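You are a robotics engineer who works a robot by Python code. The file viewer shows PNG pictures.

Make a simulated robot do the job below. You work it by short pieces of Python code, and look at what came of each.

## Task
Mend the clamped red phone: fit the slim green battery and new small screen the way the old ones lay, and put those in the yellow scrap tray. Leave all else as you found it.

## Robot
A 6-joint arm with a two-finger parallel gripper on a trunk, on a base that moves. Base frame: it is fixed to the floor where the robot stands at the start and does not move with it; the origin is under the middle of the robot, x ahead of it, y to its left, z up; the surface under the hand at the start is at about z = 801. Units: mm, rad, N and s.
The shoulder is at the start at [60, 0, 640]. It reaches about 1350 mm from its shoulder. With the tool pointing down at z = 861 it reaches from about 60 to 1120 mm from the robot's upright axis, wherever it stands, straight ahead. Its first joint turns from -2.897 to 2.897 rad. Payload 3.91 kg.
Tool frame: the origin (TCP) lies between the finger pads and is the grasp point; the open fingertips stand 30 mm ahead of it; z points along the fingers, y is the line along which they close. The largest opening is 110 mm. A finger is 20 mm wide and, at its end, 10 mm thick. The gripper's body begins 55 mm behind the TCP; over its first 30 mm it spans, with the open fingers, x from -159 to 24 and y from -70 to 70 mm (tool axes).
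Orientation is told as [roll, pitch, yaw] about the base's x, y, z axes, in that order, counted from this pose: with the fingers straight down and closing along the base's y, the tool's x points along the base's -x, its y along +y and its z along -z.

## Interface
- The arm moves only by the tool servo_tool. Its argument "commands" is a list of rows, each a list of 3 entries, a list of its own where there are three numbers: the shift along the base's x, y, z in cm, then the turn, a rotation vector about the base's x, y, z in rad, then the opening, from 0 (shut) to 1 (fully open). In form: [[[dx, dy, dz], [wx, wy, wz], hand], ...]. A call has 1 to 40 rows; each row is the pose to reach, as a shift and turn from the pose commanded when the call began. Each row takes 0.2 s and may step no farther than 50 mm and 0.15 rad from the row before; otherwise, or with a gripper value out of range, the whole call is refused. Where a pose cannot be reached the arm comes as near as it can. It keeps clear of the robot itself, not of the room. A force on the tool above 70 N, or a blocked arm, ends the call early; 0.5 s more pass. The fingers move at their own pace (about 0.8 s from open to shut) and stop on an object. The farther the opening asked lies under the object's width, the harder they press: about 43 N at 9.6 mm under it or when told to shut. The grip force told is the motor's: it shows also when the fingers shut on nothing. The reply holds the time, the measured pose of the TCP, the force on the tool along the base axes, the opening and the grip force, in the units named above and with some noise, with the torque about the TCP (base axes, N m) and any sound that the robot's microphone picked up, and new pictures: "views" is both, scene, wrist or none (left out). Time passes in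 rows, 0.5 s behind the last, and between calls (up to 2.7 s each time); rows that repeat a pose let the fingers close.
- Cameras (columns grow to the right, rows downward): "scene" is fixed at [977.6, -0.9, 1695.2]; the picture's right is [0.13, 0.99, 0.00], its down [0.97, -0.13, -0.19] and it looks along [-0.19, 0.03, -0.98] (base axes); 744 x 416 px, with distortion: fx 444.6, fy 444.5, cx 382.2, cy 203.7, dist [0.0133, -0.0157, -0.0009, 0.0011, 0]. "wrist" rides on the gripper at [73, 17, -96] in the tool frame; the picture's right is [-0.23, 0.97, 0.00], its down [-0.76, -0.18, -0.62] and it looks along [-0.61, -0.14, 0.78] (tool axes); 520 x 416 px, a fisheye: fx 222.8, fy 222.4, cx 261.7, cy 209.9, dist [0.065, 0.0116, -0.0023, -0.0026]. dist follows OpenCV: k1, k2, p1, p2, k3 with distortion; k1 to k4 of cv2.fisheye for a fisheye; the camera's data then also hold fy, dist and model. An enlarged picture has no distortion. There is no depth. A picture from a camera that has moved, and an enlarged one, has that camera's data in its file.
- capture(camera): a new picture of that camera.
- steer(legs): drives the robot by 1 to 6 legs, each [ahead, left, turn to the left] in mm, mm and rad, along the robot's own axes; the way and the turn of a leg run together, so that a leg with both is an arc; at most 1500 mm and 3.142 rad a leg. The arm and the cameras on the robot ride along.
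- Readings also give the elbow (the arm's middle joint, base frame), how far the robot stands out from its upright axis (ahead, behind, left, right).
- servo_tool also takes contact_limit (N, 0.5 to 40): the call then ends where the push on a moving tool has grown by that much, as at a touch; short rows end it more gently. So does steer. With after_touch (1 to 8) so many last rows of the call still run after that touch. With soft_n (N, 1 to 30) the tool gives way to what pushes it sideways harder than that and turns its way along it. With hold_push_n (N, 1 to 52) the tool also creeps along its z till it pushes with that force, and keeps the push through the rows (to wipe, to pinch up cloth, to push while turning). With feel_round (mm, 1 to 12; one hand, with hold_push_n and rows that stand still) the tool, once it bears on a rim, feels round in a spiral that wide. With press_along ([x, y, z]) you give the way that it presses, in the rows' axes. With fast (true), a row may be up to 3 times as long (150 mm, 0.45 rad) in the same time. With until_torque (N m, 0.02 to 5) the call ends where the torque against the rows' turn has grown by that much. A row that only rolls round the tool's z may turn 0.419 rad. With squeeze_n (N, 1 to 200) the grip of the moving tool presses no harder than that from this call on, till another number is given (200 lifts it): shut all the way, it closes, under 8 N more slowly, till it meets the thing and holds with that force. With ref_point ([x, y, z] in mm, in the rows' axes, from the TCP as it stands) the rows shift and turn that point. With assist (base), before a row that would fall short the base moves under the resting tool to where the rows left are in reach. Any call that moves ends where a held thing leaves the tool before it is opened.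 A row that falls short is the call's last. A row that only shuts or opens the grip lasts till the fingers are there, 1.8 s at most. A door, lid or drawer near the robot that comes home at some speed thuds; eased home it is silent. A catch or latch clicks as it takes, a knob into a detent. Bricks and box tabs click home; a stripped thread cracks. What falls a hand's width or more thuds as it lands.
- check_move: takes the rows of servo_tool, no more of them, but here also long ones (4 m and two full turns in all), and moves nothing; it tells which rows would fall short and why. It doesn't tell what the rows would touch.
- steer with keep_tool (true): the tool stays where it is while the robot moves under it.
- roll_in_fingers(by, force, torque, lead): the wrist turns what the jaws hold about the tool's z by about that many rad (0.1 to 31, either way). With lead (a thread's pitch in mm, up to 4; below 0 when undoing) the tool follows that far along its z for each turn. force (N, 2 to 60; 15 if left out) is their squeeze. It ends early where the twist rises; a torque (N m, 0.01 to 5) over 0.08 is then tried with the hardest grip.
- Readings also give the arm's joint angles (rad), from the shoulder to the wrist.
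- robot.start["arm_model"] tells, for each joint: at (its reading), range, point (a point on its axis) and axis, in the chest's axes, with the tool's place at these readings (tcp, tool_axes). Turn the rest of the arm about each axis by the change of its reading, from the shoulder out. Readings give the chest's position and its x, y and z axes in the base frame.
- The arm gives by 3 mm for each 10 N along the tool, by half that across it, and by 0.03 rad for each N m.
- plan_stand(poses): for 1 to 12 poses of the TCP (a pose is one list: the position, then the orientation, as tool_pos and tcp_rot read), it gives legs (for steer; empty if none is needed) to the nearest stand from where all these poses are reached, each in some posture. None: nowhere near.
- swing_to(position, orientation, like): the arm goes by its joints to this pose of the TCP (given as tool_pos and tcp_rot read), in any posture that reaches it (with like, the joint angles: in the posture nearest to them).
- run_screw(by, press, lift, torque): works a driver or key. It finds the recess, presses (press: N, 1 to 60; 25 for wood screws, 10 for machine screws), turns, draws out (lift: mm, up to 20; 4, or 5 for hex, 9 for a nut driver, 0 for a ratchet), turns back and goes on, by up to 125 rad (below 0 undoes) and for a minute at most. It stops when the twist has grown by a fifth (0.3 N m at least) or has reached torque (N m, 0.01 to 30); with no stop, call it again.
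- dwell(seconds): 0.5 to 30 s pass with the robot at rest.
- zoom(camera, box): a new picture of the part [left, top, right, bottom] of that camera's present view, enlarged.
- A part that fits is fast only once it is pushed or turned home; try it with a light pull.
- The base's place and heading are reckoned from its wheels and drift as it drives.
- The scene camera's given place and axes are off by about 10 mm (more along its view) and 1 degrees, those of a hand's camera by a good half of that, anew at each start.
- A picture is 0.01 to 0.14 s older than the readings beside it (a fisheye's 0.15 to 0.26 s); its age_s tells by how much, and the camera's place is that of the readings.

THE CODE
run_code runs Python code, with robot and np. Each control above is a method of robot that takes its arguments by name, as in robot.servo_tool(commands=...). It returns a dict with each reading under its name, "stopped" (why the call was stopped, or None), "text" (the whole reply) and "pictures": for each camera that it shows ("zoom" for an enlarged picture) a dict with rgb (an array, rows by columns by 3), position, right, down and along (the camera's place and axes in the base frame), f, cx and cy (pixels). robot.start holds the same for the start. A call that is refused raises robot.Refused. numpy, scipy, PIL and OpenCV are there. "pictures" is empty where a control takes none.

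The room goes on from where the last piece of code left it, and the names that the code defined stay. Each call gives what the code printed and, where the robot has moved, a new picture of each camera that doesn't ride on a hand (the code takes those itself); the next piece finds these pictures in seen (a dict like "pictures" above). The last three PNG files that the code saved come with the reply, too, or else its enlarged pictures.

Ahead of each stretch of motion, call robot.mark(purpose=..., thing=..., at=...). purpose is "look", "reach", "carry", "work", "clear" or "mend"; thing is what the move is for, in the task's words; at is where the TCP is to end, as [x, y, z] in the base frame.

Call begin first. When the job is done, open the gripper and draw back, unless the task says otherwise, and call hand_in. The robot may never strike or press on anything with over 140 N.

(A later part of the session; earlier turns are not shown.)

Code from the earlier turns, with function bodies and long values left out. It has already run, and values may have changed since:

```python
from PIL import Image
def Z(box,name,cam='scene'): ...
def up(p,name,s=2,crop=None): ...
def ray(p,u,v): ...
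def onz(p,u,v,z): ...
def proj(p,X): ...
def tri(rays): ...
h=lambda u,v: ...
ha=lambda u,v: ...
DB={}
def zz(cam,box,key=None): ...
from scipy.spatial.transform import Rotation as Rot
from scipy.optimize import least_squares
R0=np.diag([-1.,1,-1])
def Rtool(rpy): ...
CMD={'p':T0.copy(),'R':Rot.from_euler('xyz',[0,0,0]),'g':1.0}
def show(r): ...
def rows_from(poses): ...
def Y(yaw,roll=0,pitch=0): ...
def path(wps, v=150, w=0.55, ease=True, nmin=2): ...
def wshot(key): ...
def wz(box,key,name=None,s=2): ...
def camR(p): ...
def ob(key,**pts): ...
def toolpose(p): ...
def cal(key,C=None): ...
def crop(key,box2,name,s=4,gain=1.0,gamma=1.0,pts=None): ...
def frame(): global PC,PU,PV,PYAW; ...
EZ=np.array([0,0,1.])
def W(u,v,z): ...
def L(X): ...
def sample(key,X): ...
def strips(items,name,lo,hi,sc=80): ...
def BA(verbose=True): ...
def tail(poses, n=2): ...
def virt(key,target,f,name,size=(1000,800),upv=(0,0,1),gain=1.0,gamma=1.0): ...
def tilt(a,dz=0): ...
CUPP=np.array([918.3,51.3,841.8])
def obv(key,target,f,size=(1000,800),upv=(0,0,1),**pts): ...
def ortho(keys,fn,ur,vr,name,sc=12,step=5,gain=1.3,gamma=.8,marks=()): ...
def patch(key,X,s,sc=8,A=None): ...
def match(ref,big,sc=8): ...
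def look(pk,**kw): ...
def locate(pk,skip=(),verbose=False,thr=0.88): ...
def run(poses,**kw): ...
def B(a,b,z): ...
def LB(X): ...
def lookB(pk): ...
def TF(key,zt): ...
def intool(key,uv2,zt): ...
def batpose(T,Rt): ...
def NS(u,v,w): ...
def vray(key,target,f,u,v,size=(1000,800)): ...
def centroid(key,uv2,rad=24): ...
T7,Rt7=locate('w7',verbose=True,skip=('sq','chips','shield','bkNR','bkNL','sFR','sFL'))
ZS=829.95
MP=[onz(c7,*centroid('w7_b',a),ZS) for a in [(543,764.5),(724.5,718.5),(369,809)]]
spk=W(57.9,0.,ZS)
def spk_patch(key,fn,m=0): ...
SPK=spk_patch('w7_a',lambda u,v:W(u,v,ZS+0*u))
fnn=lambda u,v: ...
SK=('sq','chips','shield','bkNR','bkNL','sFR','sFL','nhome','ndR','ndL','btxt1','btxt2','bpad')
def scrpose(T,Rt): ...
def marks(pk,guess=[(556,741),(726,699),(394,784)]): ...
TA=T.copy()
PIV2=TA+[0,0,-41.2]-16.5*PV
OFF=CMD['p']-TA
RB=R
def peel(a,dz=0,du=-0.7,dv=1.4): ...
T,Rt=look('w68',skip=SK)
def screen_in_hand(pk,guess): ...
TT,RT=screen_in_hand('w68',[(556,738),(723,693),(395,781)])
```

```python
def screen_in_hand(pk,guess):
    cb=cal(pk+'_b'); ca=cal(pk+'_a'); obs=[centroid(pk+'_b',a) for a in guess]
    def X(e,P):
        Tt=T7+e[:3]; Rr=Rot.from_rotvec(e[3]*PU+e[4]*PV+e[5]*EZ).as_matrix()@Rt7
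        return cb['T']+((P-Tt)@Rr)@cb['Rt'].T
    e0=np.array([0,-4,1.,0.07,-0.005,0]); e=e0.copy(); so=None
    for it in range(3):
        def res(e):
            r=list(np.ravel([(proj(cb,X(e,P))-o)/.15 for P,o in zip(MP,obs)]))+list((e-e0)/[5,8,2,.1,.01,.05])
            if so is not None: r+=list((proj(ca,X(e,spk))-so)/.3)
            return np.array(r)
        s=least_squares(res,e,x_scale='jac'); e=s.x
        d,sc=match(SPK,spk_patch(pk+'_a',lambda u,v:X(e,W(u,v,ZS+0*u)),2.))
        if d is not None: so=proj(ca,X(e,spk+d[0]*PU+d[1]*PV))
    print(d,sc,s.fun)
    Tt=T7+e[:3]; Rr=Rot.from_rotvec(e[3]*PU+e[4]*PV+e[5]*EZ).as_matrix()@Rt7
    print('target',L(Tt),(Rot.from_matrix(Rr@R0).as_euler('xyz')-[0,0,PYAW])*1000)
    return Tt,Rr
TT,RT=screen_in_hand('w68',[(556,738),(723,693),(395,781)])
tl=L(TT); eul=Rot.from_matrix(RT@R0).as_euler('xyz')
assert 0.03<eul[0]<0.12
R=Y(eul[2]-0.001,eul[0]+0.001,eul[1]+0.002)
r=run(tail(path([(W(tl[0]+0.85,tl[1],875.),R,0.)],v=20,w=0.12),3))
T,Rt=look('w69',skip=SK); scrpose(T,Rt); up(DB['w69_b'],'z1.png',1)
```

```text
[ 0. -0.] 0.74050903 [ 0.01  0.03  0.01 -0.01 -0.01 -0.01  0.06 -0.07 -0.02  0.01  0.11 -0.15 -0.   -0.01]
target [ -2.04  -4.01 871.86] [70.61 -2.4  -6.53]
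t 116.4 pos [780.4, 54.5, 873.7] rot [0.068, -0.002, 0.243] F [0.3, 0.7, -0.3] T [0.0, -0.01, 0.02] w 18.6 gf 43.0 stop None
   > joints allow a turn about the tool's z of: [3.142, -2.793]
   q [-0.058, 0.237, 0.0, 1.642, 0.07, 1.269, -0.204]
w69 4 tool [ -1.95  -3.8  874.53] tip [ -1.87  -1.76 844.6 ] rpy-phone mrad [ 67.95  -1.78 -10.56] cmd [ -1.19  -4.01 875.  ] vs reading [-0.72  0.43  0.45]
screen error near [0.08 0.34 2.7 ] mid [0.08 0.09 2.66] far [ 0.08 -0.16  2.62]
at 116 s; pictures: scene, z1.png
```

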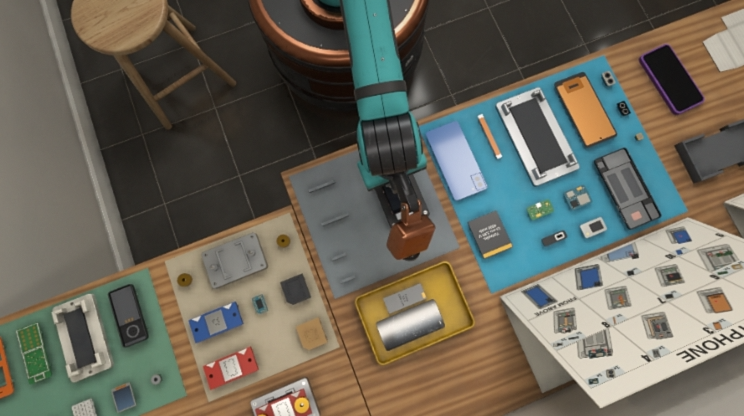

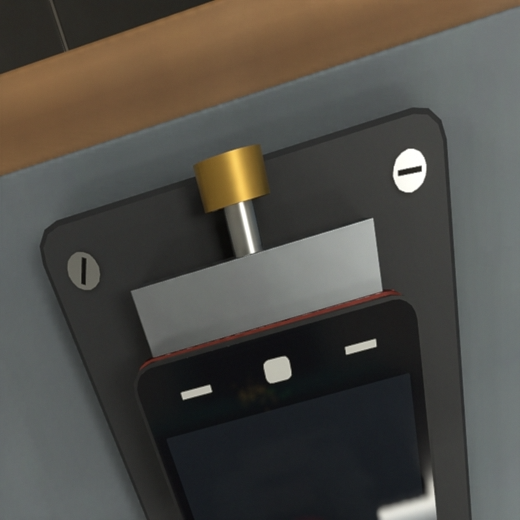

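```python
robot.mark(purpose='work',thing='new small screen',at=list(TT))
R=Y(eul[2]+0.001,eul[0]+0.001,eul[1]+0.002)
r=run([(W(tl[0]+0.75,tl[1]+0.1,z),R,0.) for z in (871.5,867.5,864.2,863.1,863.)])
T,Rt=look('w70',skip=SK); scrpose(T,Rt); marks('w70',[tuple(proj(cal('w70_b'),P)*2) for P in MP]); up(DB['w70_b'],'z1.png',1)
```

```text
t 117.5 pos [780.9, 56.0, 871.0] rot [0.07, -0.004, 0.242] F [-3.8, -0.8, 18.5] T [0.06, 0.13, 0.0] w 18.6 gf 43.2 stop None
   > joints allow a turn about the tool's z of: [3.142, -2.793]
   > heard: snap
   q [-0.058, 0.241, 0.0, 1.644, 0.072, 1.264, -0.206]
w70 4 tool [ -2.12  -3.94 871.62] tip [ -1.95  -1.85 841.69] rpy-phone mrad [ 69.71  -4.89 -10.58] cmd [ -1.29  -3.91 863.  ] vs reading [-0.92 -0.26  0.34]
screen error near [ 0.04  0.27 -0.39] mid [ 0.04  0.02 -0.24] far [ 0.04 -0.23 -0.08]
marks vs old  [[0.01, 0.22], [0.08, 0.22], [-0.06, 0.24]] [[277.15, 369.53], [360.66, 346.54], [195.84, 392.16]]
at 118 s; pictures: scene, z1.png
```

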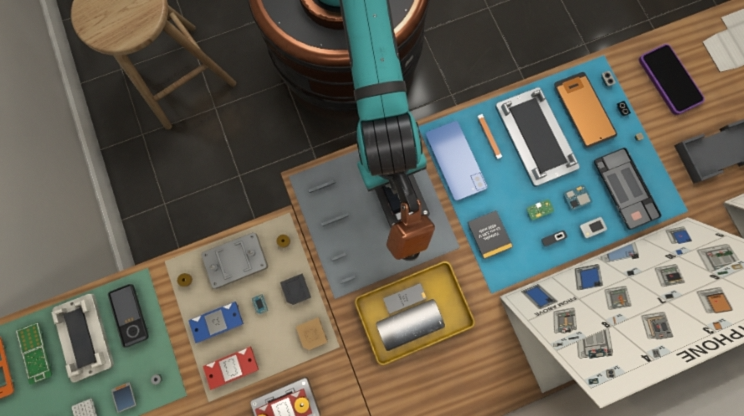

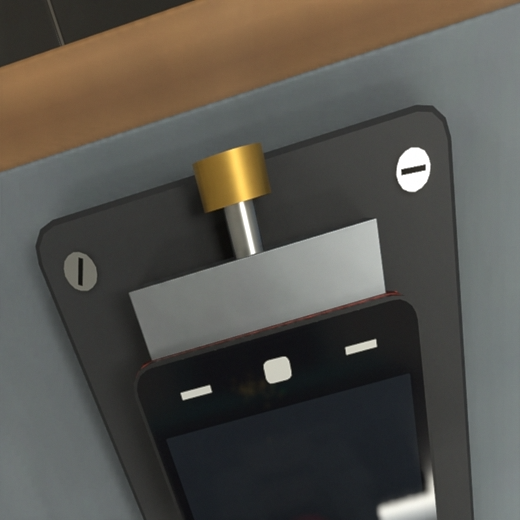

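```python
r=run([(W(tl[0]+0.3,tl[1]+0.1,z),R,0.) for z in (866.5,869.5,871.5,872.4,872.7,872.7,872.7,872.7)])
T,Rt=look('w71',skip=SK); scrpose(T,Rt); marks('w71',[tuple(proj(cal('w71_b'),P)*2) for P in MP]); up(DB['w71_b'],'z1.png',1)
```

```text
t 119.2 pos [780.9, 56.0, 871.0] rot [0.07, -0.006, 0.242] F [2.5, 1.7, -0.9] T [0.12, -0.03, -0.02] w 18.6 gf 43.3 stop None
   > mean force: [2.14, 1.81, -1.12]
   > joints allow a turn about the tool's z of: [3.142, -2.793]
   q [-0.058, 0.237, 0.0, 1.648, 0.073, 1.262, -0.208]
w71 4 tool [ -2.22  -3.94 871.93] tip [ -2.01  -1.84 842.  ] rpy-phone mrad [ 70.06  -6.38 -10.55] cmd [ -1.74  -3.91 872.7 ] vs reading [-0.97 -0.27  0.66]
screen error near [-0.    0.29 -0.17] mid [-0.    0.04  0.08] far [-0.   -0.21  0.32]
marks vs old  [[-0.0, 0.24], [0.07, 0.25], [-0.06, 0.24]] [[277.14, 369.42], [360.56, 346.46], [195.86, 392.08]]
at 119 s; pictures: scene, z1.png
```

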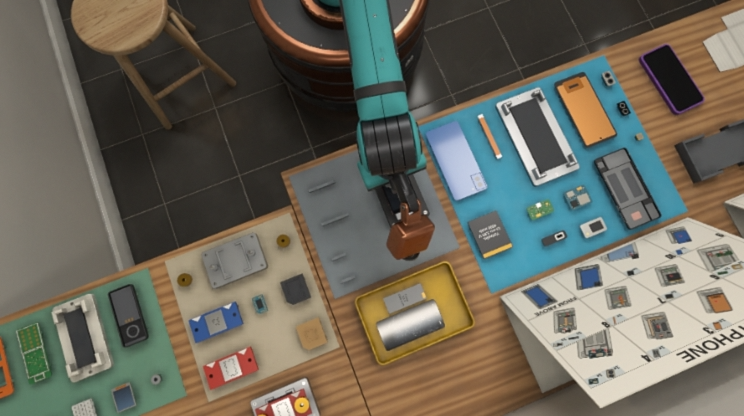

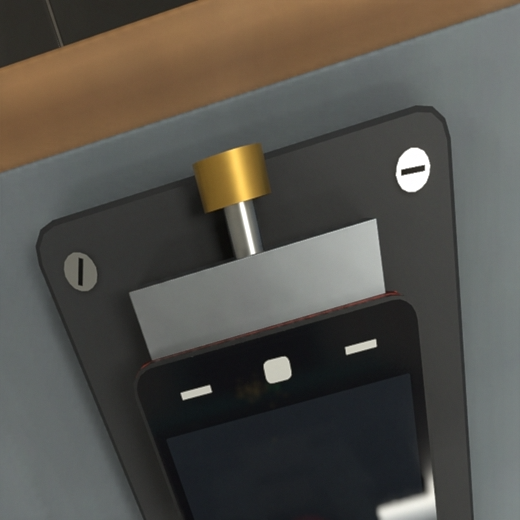

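```python
TA=W(-2.15,-3.94,871.7); Q0=Rot.from_rotvec(0.07*PU); PIV2=TA+Q0.apply(np.array([0,0,-41.2])-11.5*PV); OFF=W(tl[0]+0.5,tl[1]+0.3,863.8)-TA; RB=R
def peel(a,dz=0):
    Q=Rot.from_rotvec(a*PU); return (PIV2+Q.apply(TA-PIV2)+OFF+2.5*a*PV+[0,0,dz],Q*RB,0.)
robot.mark(purpose='work',thing='suction cup',at=list(peel(0.2)[0]-OFF))
r=run([peel(0,4.5),peel(0.005,0.5)]+[peel(a) for a in (0.03,0.065,0.10,0.135,0.17,0.195,0.2)])
T,Rt=look('w72',skip=SK+('sNL',)); marks('w72',[tuple(proj(cal('w72_b'),P)*2) for P in MP]); up(DB['w72_b'],'z1.png',1); up(DB['w72_a'],'z2.png',1)
```

```text
t 121.5 pos [781.6, 47.1, 872.4] rot [0.271, -0.002, 0.245] F [-0.6, 0.9, 19.5] T [-0.07, -0.04, -0.02] w 18.6 gf 43.2 stop None
   > joints allow a turn about the tool's z of: [3.316, -2.618]
   q [0.009, 0.262, 0.0, 1.628, 0.271, 1.326, -0.332]
w72 3 tool [ -2.19 -12.99 872.83] tip [ -2.08  -4.95 843.93] rpy-phone mrad [271.23  -2.18  -6.27] cmd [ -1.54 -11.7  864.67] vs reading [-0.17  0.25 -0.03]
marks vs old  [[0.06, 0.17], [0.16, 0.21], [-0.04, 0.13]] [[278.65, 367.13], [356.78, 342.89], [199.14, 392.1]]
at 121 s; pictures: scene, z1.png, z2.png
```

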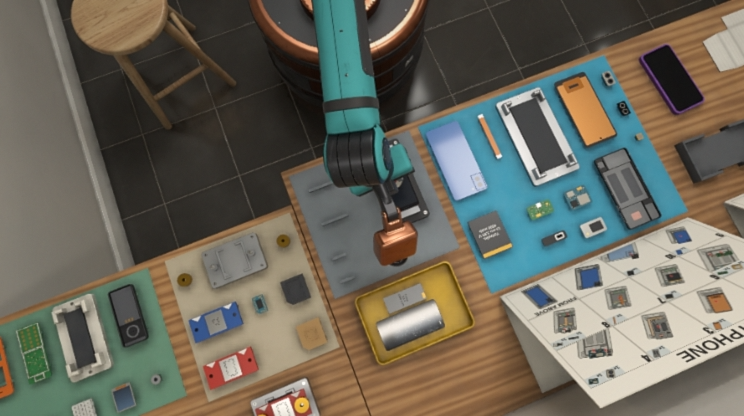

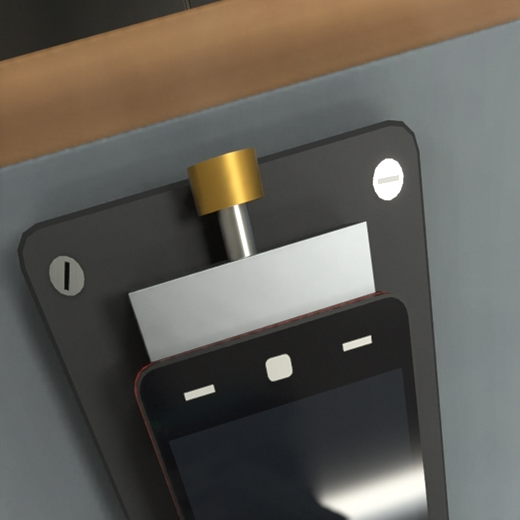

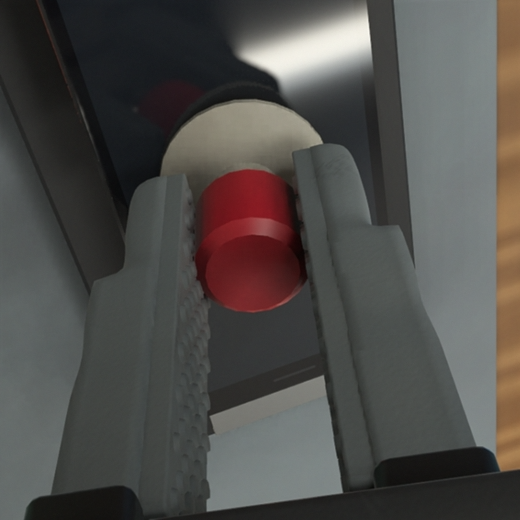

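```python
robot.mark(purpose='clear',thing='new small screen',at=list(peel(0.2,14)[0]))
r=run([peel(0.2,dz) for dz in (4,7,8.5,9.5,9.7)])
T,Rt=look('w73',skip=SK+('sNL',)); marks('w73',[tuple(proj(cal('w73_b'),P)*2) for P in MP]); up(DB['w73_b'],'z1.png',1); up(DB['w73_a'],'z2.png',1)
```

```text
t 122.5 pos [782.9, 47.8, 875.1] rot [0.273, 0.003, 0.248] F [0.2, -1.4, 0.4] T [-0.01, 0.01, 0.01] w 18.6 gf 43.0 stop None
   > joints allow a turn about the tool's z of: [3.316, -2.618]
   q [0.009, 0.26, 0.0, 1.627, 0.272, 1.333, -0.33]
w73 3 tool [ -1.84 -12.84 873.62] tip [ -1.83  -4.75 844.73] rpy-phone mrad [273.09   1.1   -4.88] cmd [ -1.54 -11.7  874.37] vs reading [-0.11 -0.91 -0.84]
marks vs old  [[0.05, 0.31], [0.09, 0.32], [0.0, 0.27]] [[277.25, 365.46], [354.74, 341.2], [198.15, 390.48]]
at 123 s; pictures: scene, z1.png, z2.png
```

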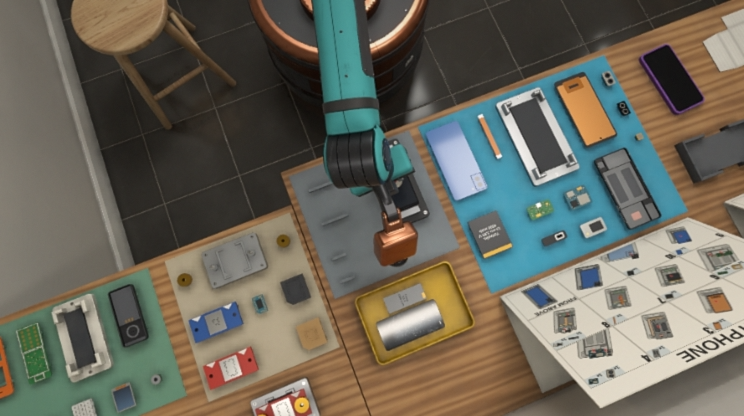

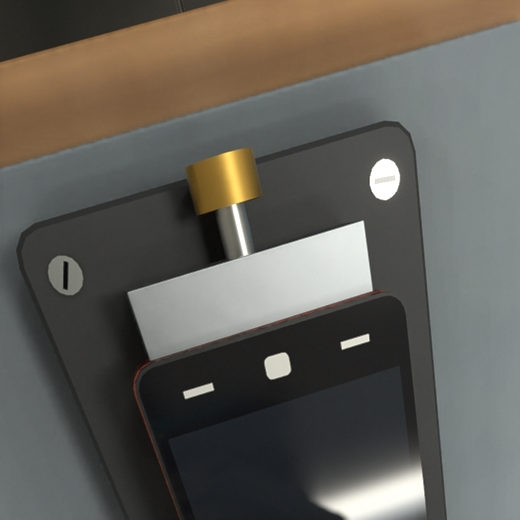

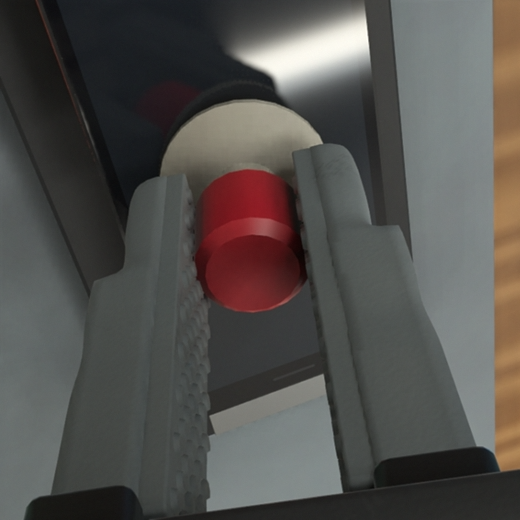

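```python
pb,Rp,_=peel(0.2,0)
def at(u,v,dz): return (pb+u*PU+v*PV+[0,0,dz],Rp,0.)
robot.mark(purpose='work',thing='new small screen',at=list(at(-40,18,8)[0]))
r=run([at(-4,2,14),at(-19,9,16),at(-34,15,15),at(-40,18,12),at(-40,18,8.5),at(-40,18,5),at(-40,18,2),at(-40,18,0.7)])
robot.mark(purpose='work',thing='new small screen',at=list(at(44,18,8)[0]))
r=run([at(-40,18,6),at(-40,18,12),at(-31,18,15.5),at(-10,18,16.5),at(14,18,16.5),at(35,18,15),at(44,18,12),at(44,18,8.5),at(44,18,5),at(44,18,2),at(44,18,0.7)])
wshot('w74'); up(DB['w74'],'z1.png',2)
```

```text
t 124.3 pos [738.9, 54.9, 872.3] rot [0.272, -0.003, 0.247] F [-0.1, 1.0, 17.3] T [-0.06, -0.1, -0.01] w 18.6 gf 43.0 stop None
   > joints allow a turn about the tool's z of: [3.316, -2.618]
   q [-0.002, 0.192, 0.0, 1.723, 0.274, 1.3, -0.328]
t 126.6 pos [818.5, 77.3, 873.1] rot [0.272, -0.001, 0.247] F [-0.8, 1.7, 18.0] T [-0.05, -0.02, -0.01] w 18.6 gf 43.0 stop None
   > joints allow a turn about the tool's z of: [3.142, -2.618]
   q [-0.03, 0.323, 0.0, 1.541, 0.274, 1.34, -0.29]
at 127 s; pictures: scene, z1.png
```

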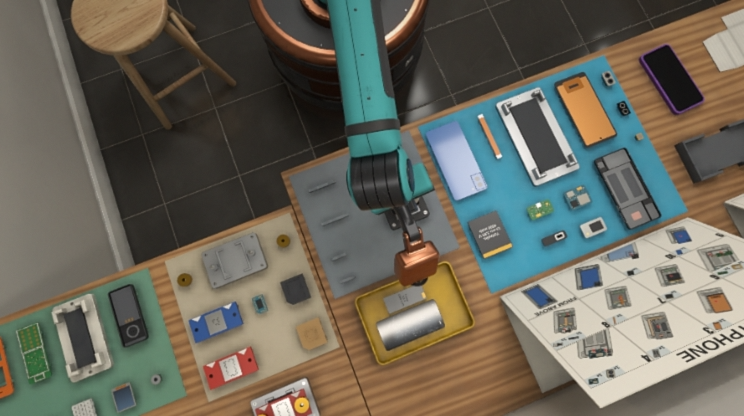

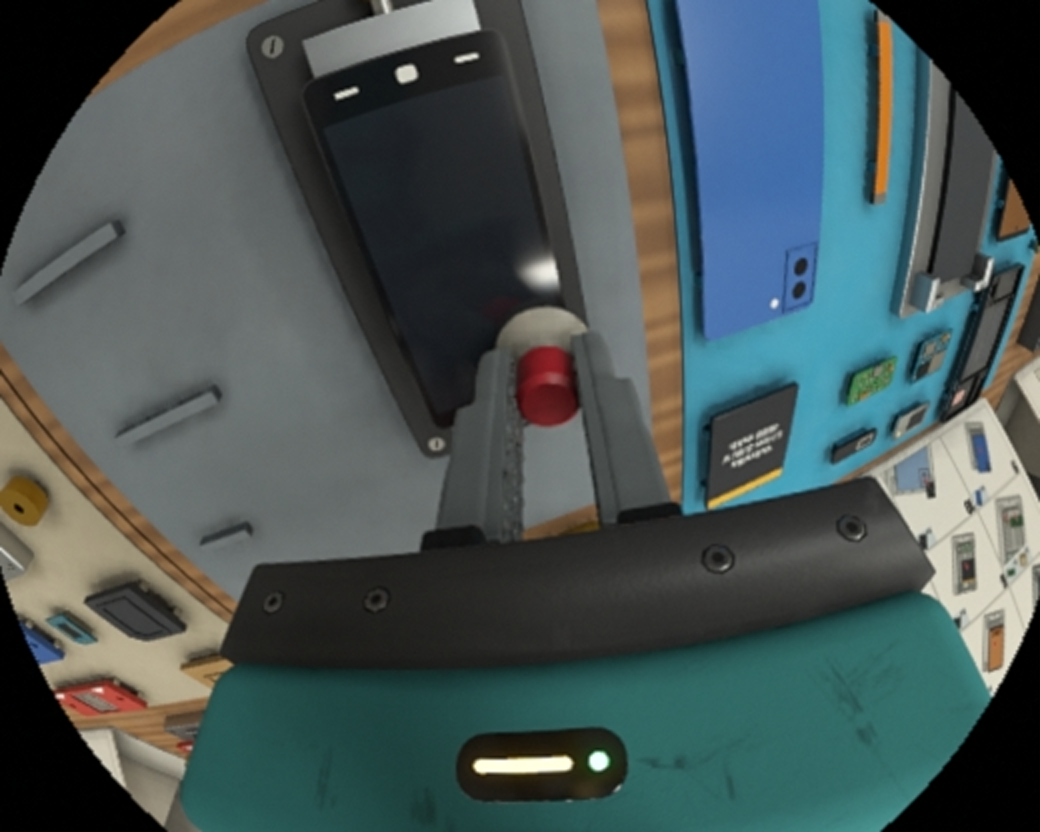

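```python
robot.mark(purpose='carry',thing='suction cup',at=list(CUPP))
R=Y(PYAW,0,-0.002); CP=CUPP+[0.4,0.1,0.3]
r=run(tail(path([(at(44,18,18)[0],Rp,0.),(W(60.,0.,888.),Y(PYAW,0.22,0),0.),(CP-8*PU+4*PV+[0,0,42],Y(PYAW,0.02,0),0.),(CP+[0,0,25],R,0.),(CP+[0,0,3],R,0.)],v=110,w=0.5)))
r=run([(CP+[0,0,z],R,0.) for z in (1.3,0,-1.2,-2.4,-3.4)],contact_limit=2)
wshot('w75'); wz([205,130,345,270],'w75_a','z1.png',1); wz([250,0,405,130],'w75_d','z2.png')
```

```text
t 129.0 pos [917.1, 53.1, 844.7] rot [0.003, -0.006, 0.251] F [0.8, -0.1, 0.2] T [-0.02, -0.04, 0.03] w 18.6 gf 43.1 stop None
   > joints allow a turn about the tool's z of: [3.142, -2.793]
   q [-0.059, 0.473, 0.0, 1.349, 0.005, 1.309, -0.194]
t 130.4 pos [917.3, 51.2, 842.1] rot [0.004, -0.004, 0.251] F [-0.6, -0.4, 0.2] T [-0.02, 0.0, 0.02] w 18.6 gf 43.2 stop stopped in row 5: the force on the tool changed by as much as was asked; the commanded pose now lies on the row's line, as far along as the tool got
   > joints allow a turn about the tool's z of: [3.142, -2.793]
   > stopped in row 5: the force on the tool changed by as much as was asked; the commanded pose now lies on the row's line, as far along as the tool got
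   q [-0.059, 0.473, 0.0, 1.354, 0.003, 1.306, -0.194]
at 130 s; pictures: scene, z1.png, z2.png
```

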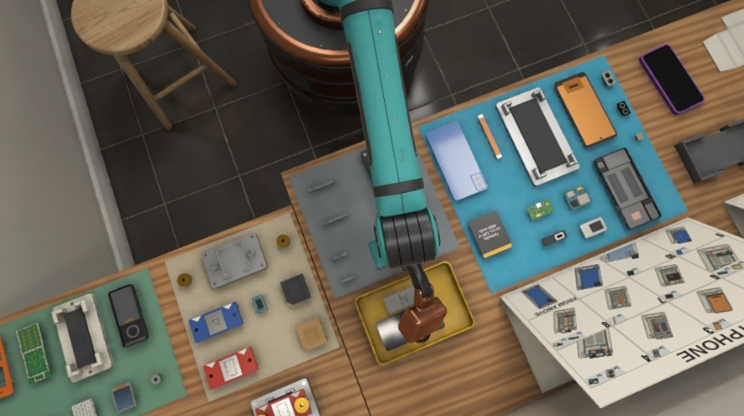

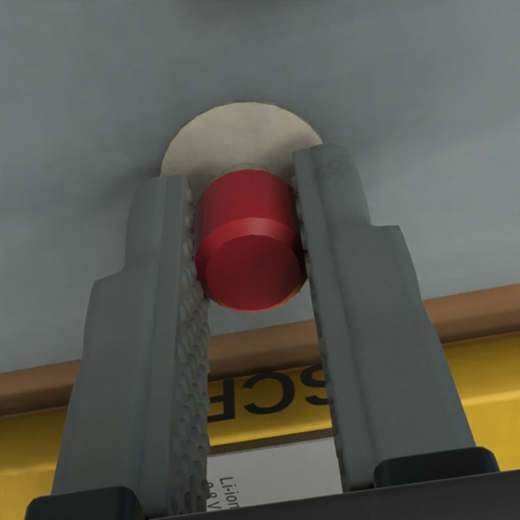

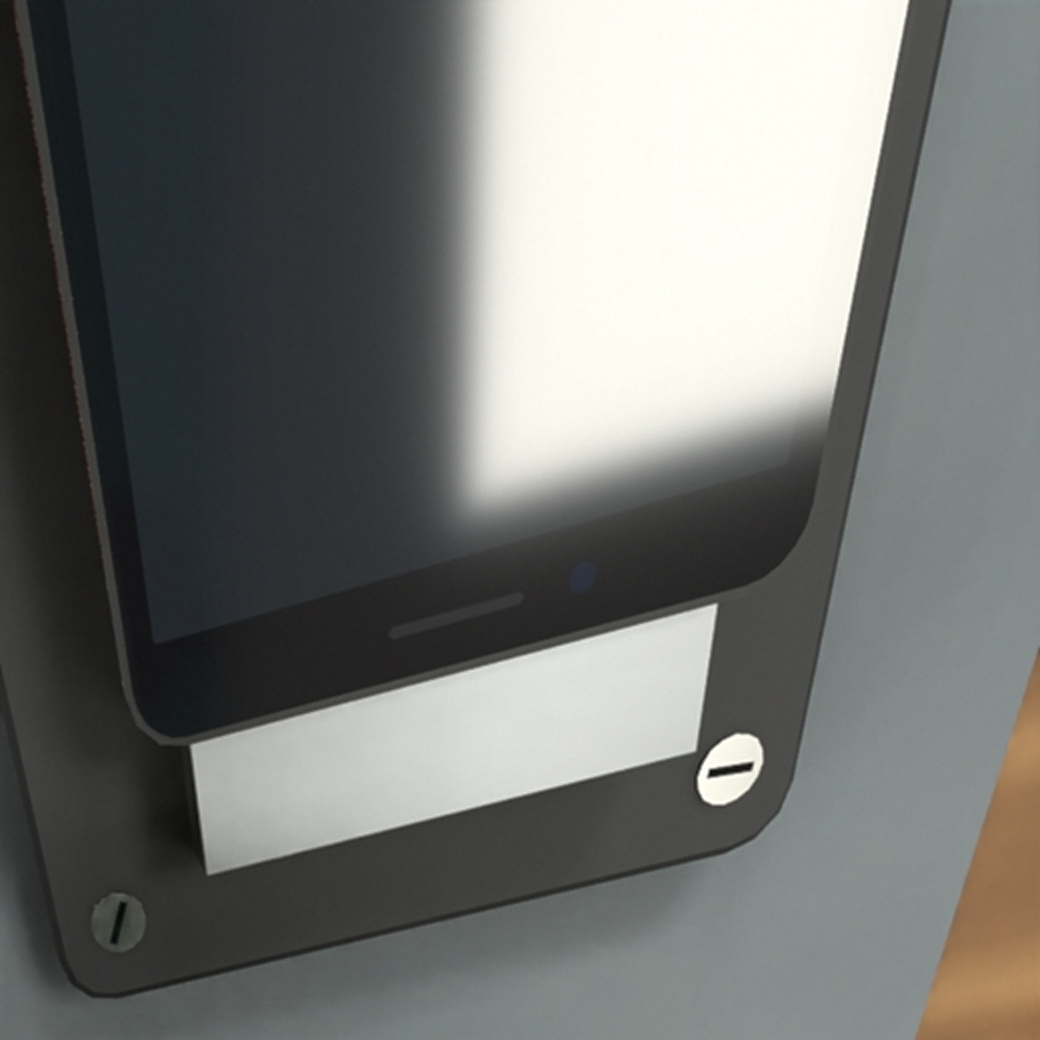

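```python
p0=CMD['p'].copy()
robot.mark(purpose='clear',thing='suction cup',at=[760,-110,970])
ps=[(p0,R,0.3),(p0+[0,0,1],R,0.45)]+path([(p0+[0,0,45],R,0.8),([760,-110,970],R,1.0)],v=170)
r=run(ps)
zz('scene',[355,135,430,205],'s76_ph1'); zz('scene',[365,170,440,240],'s76_ph2')
ortho(['s76_ph2','s76_ph1'],lambda u,v:W(u,v,ZS+0*u),(-70,70),(-36,36),'a.png',sc=7,gain=1.6)
ortho(['s0_ph2','s0_ph1'],lambda u,v:W(u,v,ZS+0*u),(-70,70),(-36,36),'b.png',sc=7,gain=1.6)
Image.fromarray(np.hstack([np.array(Image.open('b.png')),np.array(Image.open('a.png'))])).save('z1.png')
p=zz('scene',[280,120,490,380]); up(p,'z2.png',2)
s=robot.capture(camera='scene')['pictures']['scene']['rgb']
Image.fromarray(np.vstack([s,np.clip(np.abs(s.astype(int)-DB['s0']['rgb'].astype(int))*3,0,255).astype(np.uint8)])).save('z3.png')
```

```text
t 133.7 pos [758.7, -110.5, 971.9] rot [0.002, -0.002, 0.251] F [-0.6, 0.3, -1.2] T [0.04, 0.0, 0.02] w 109.6 gf 0.0 stop None
   > joints allow a turn about the tool's z of: [3.316, -2.443]
   q [0.159, 0.187, 0.0, 1.532, 0.002, 1.419, -0.41]
at 134 s; pictures: scene, z1.png, z2.png, z3.png
```

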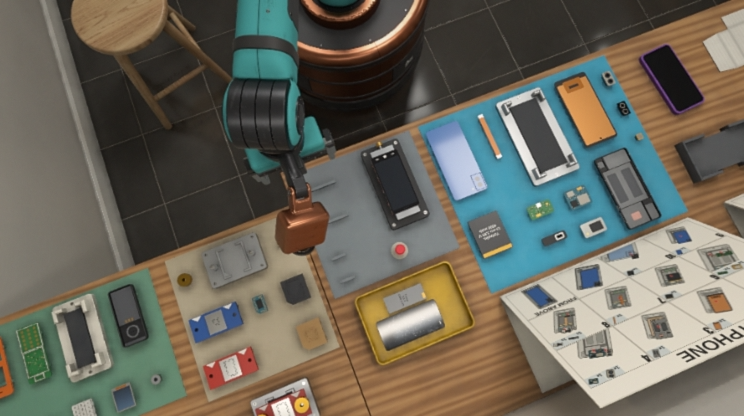

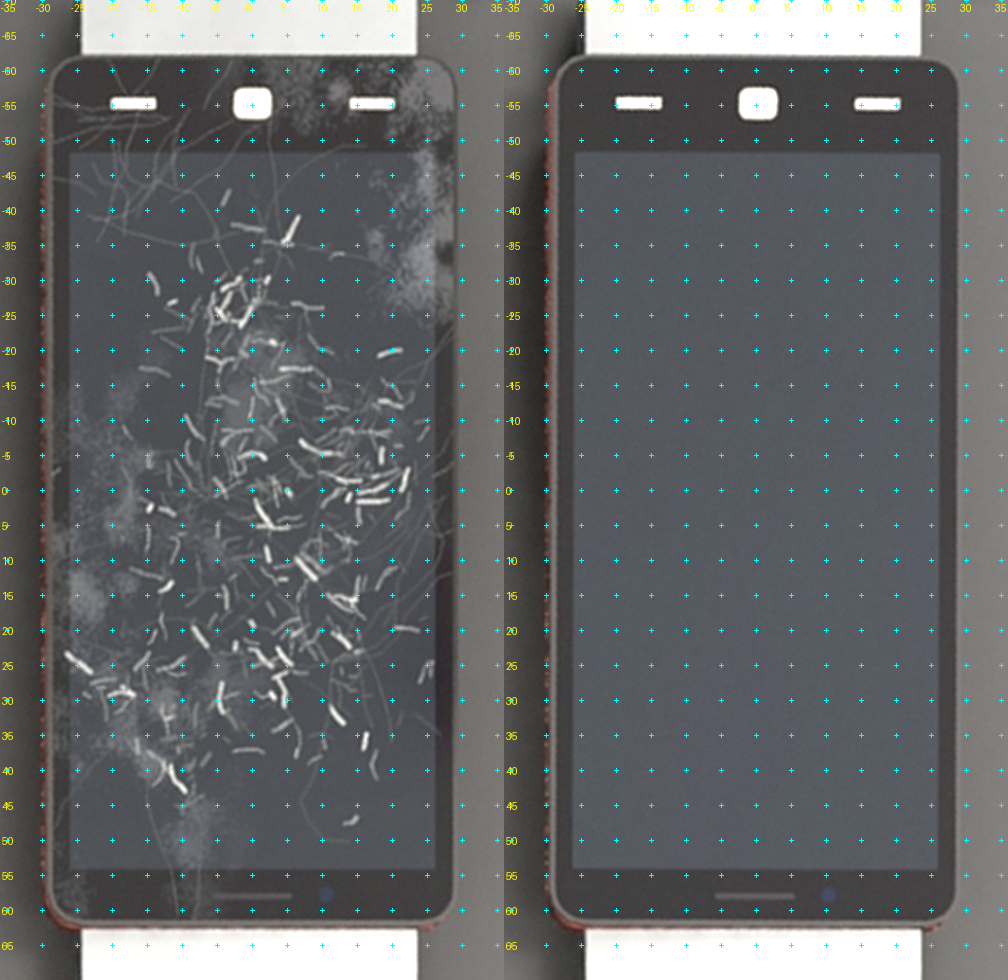

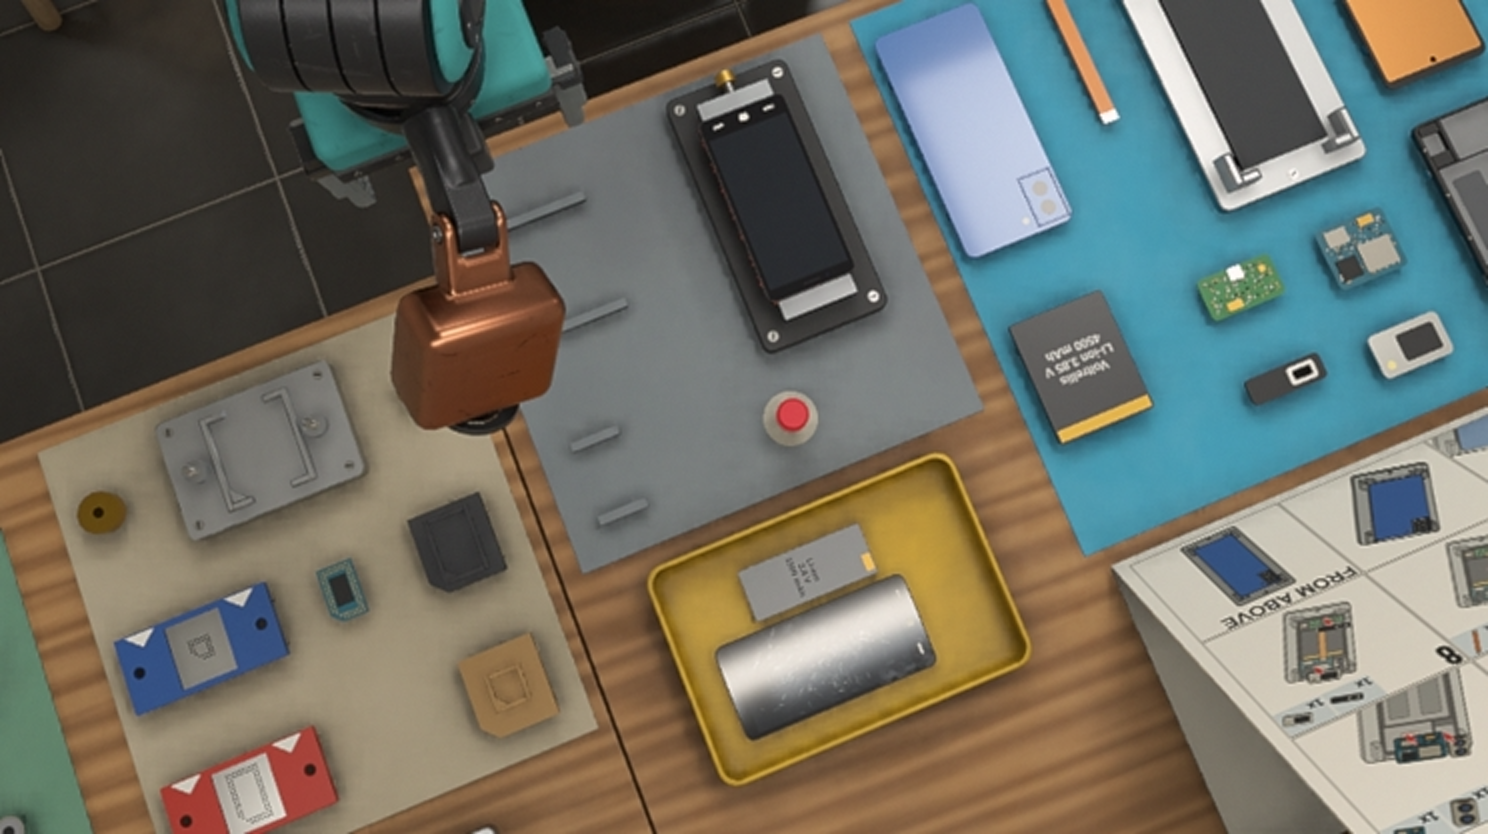

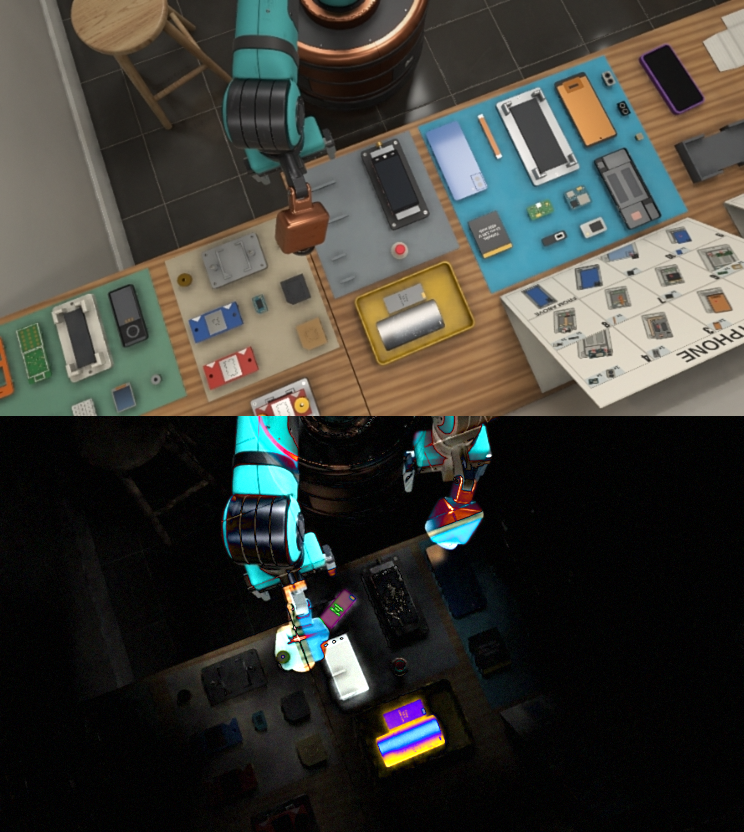

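Request:
hand_in()

```text
Handed in.
```

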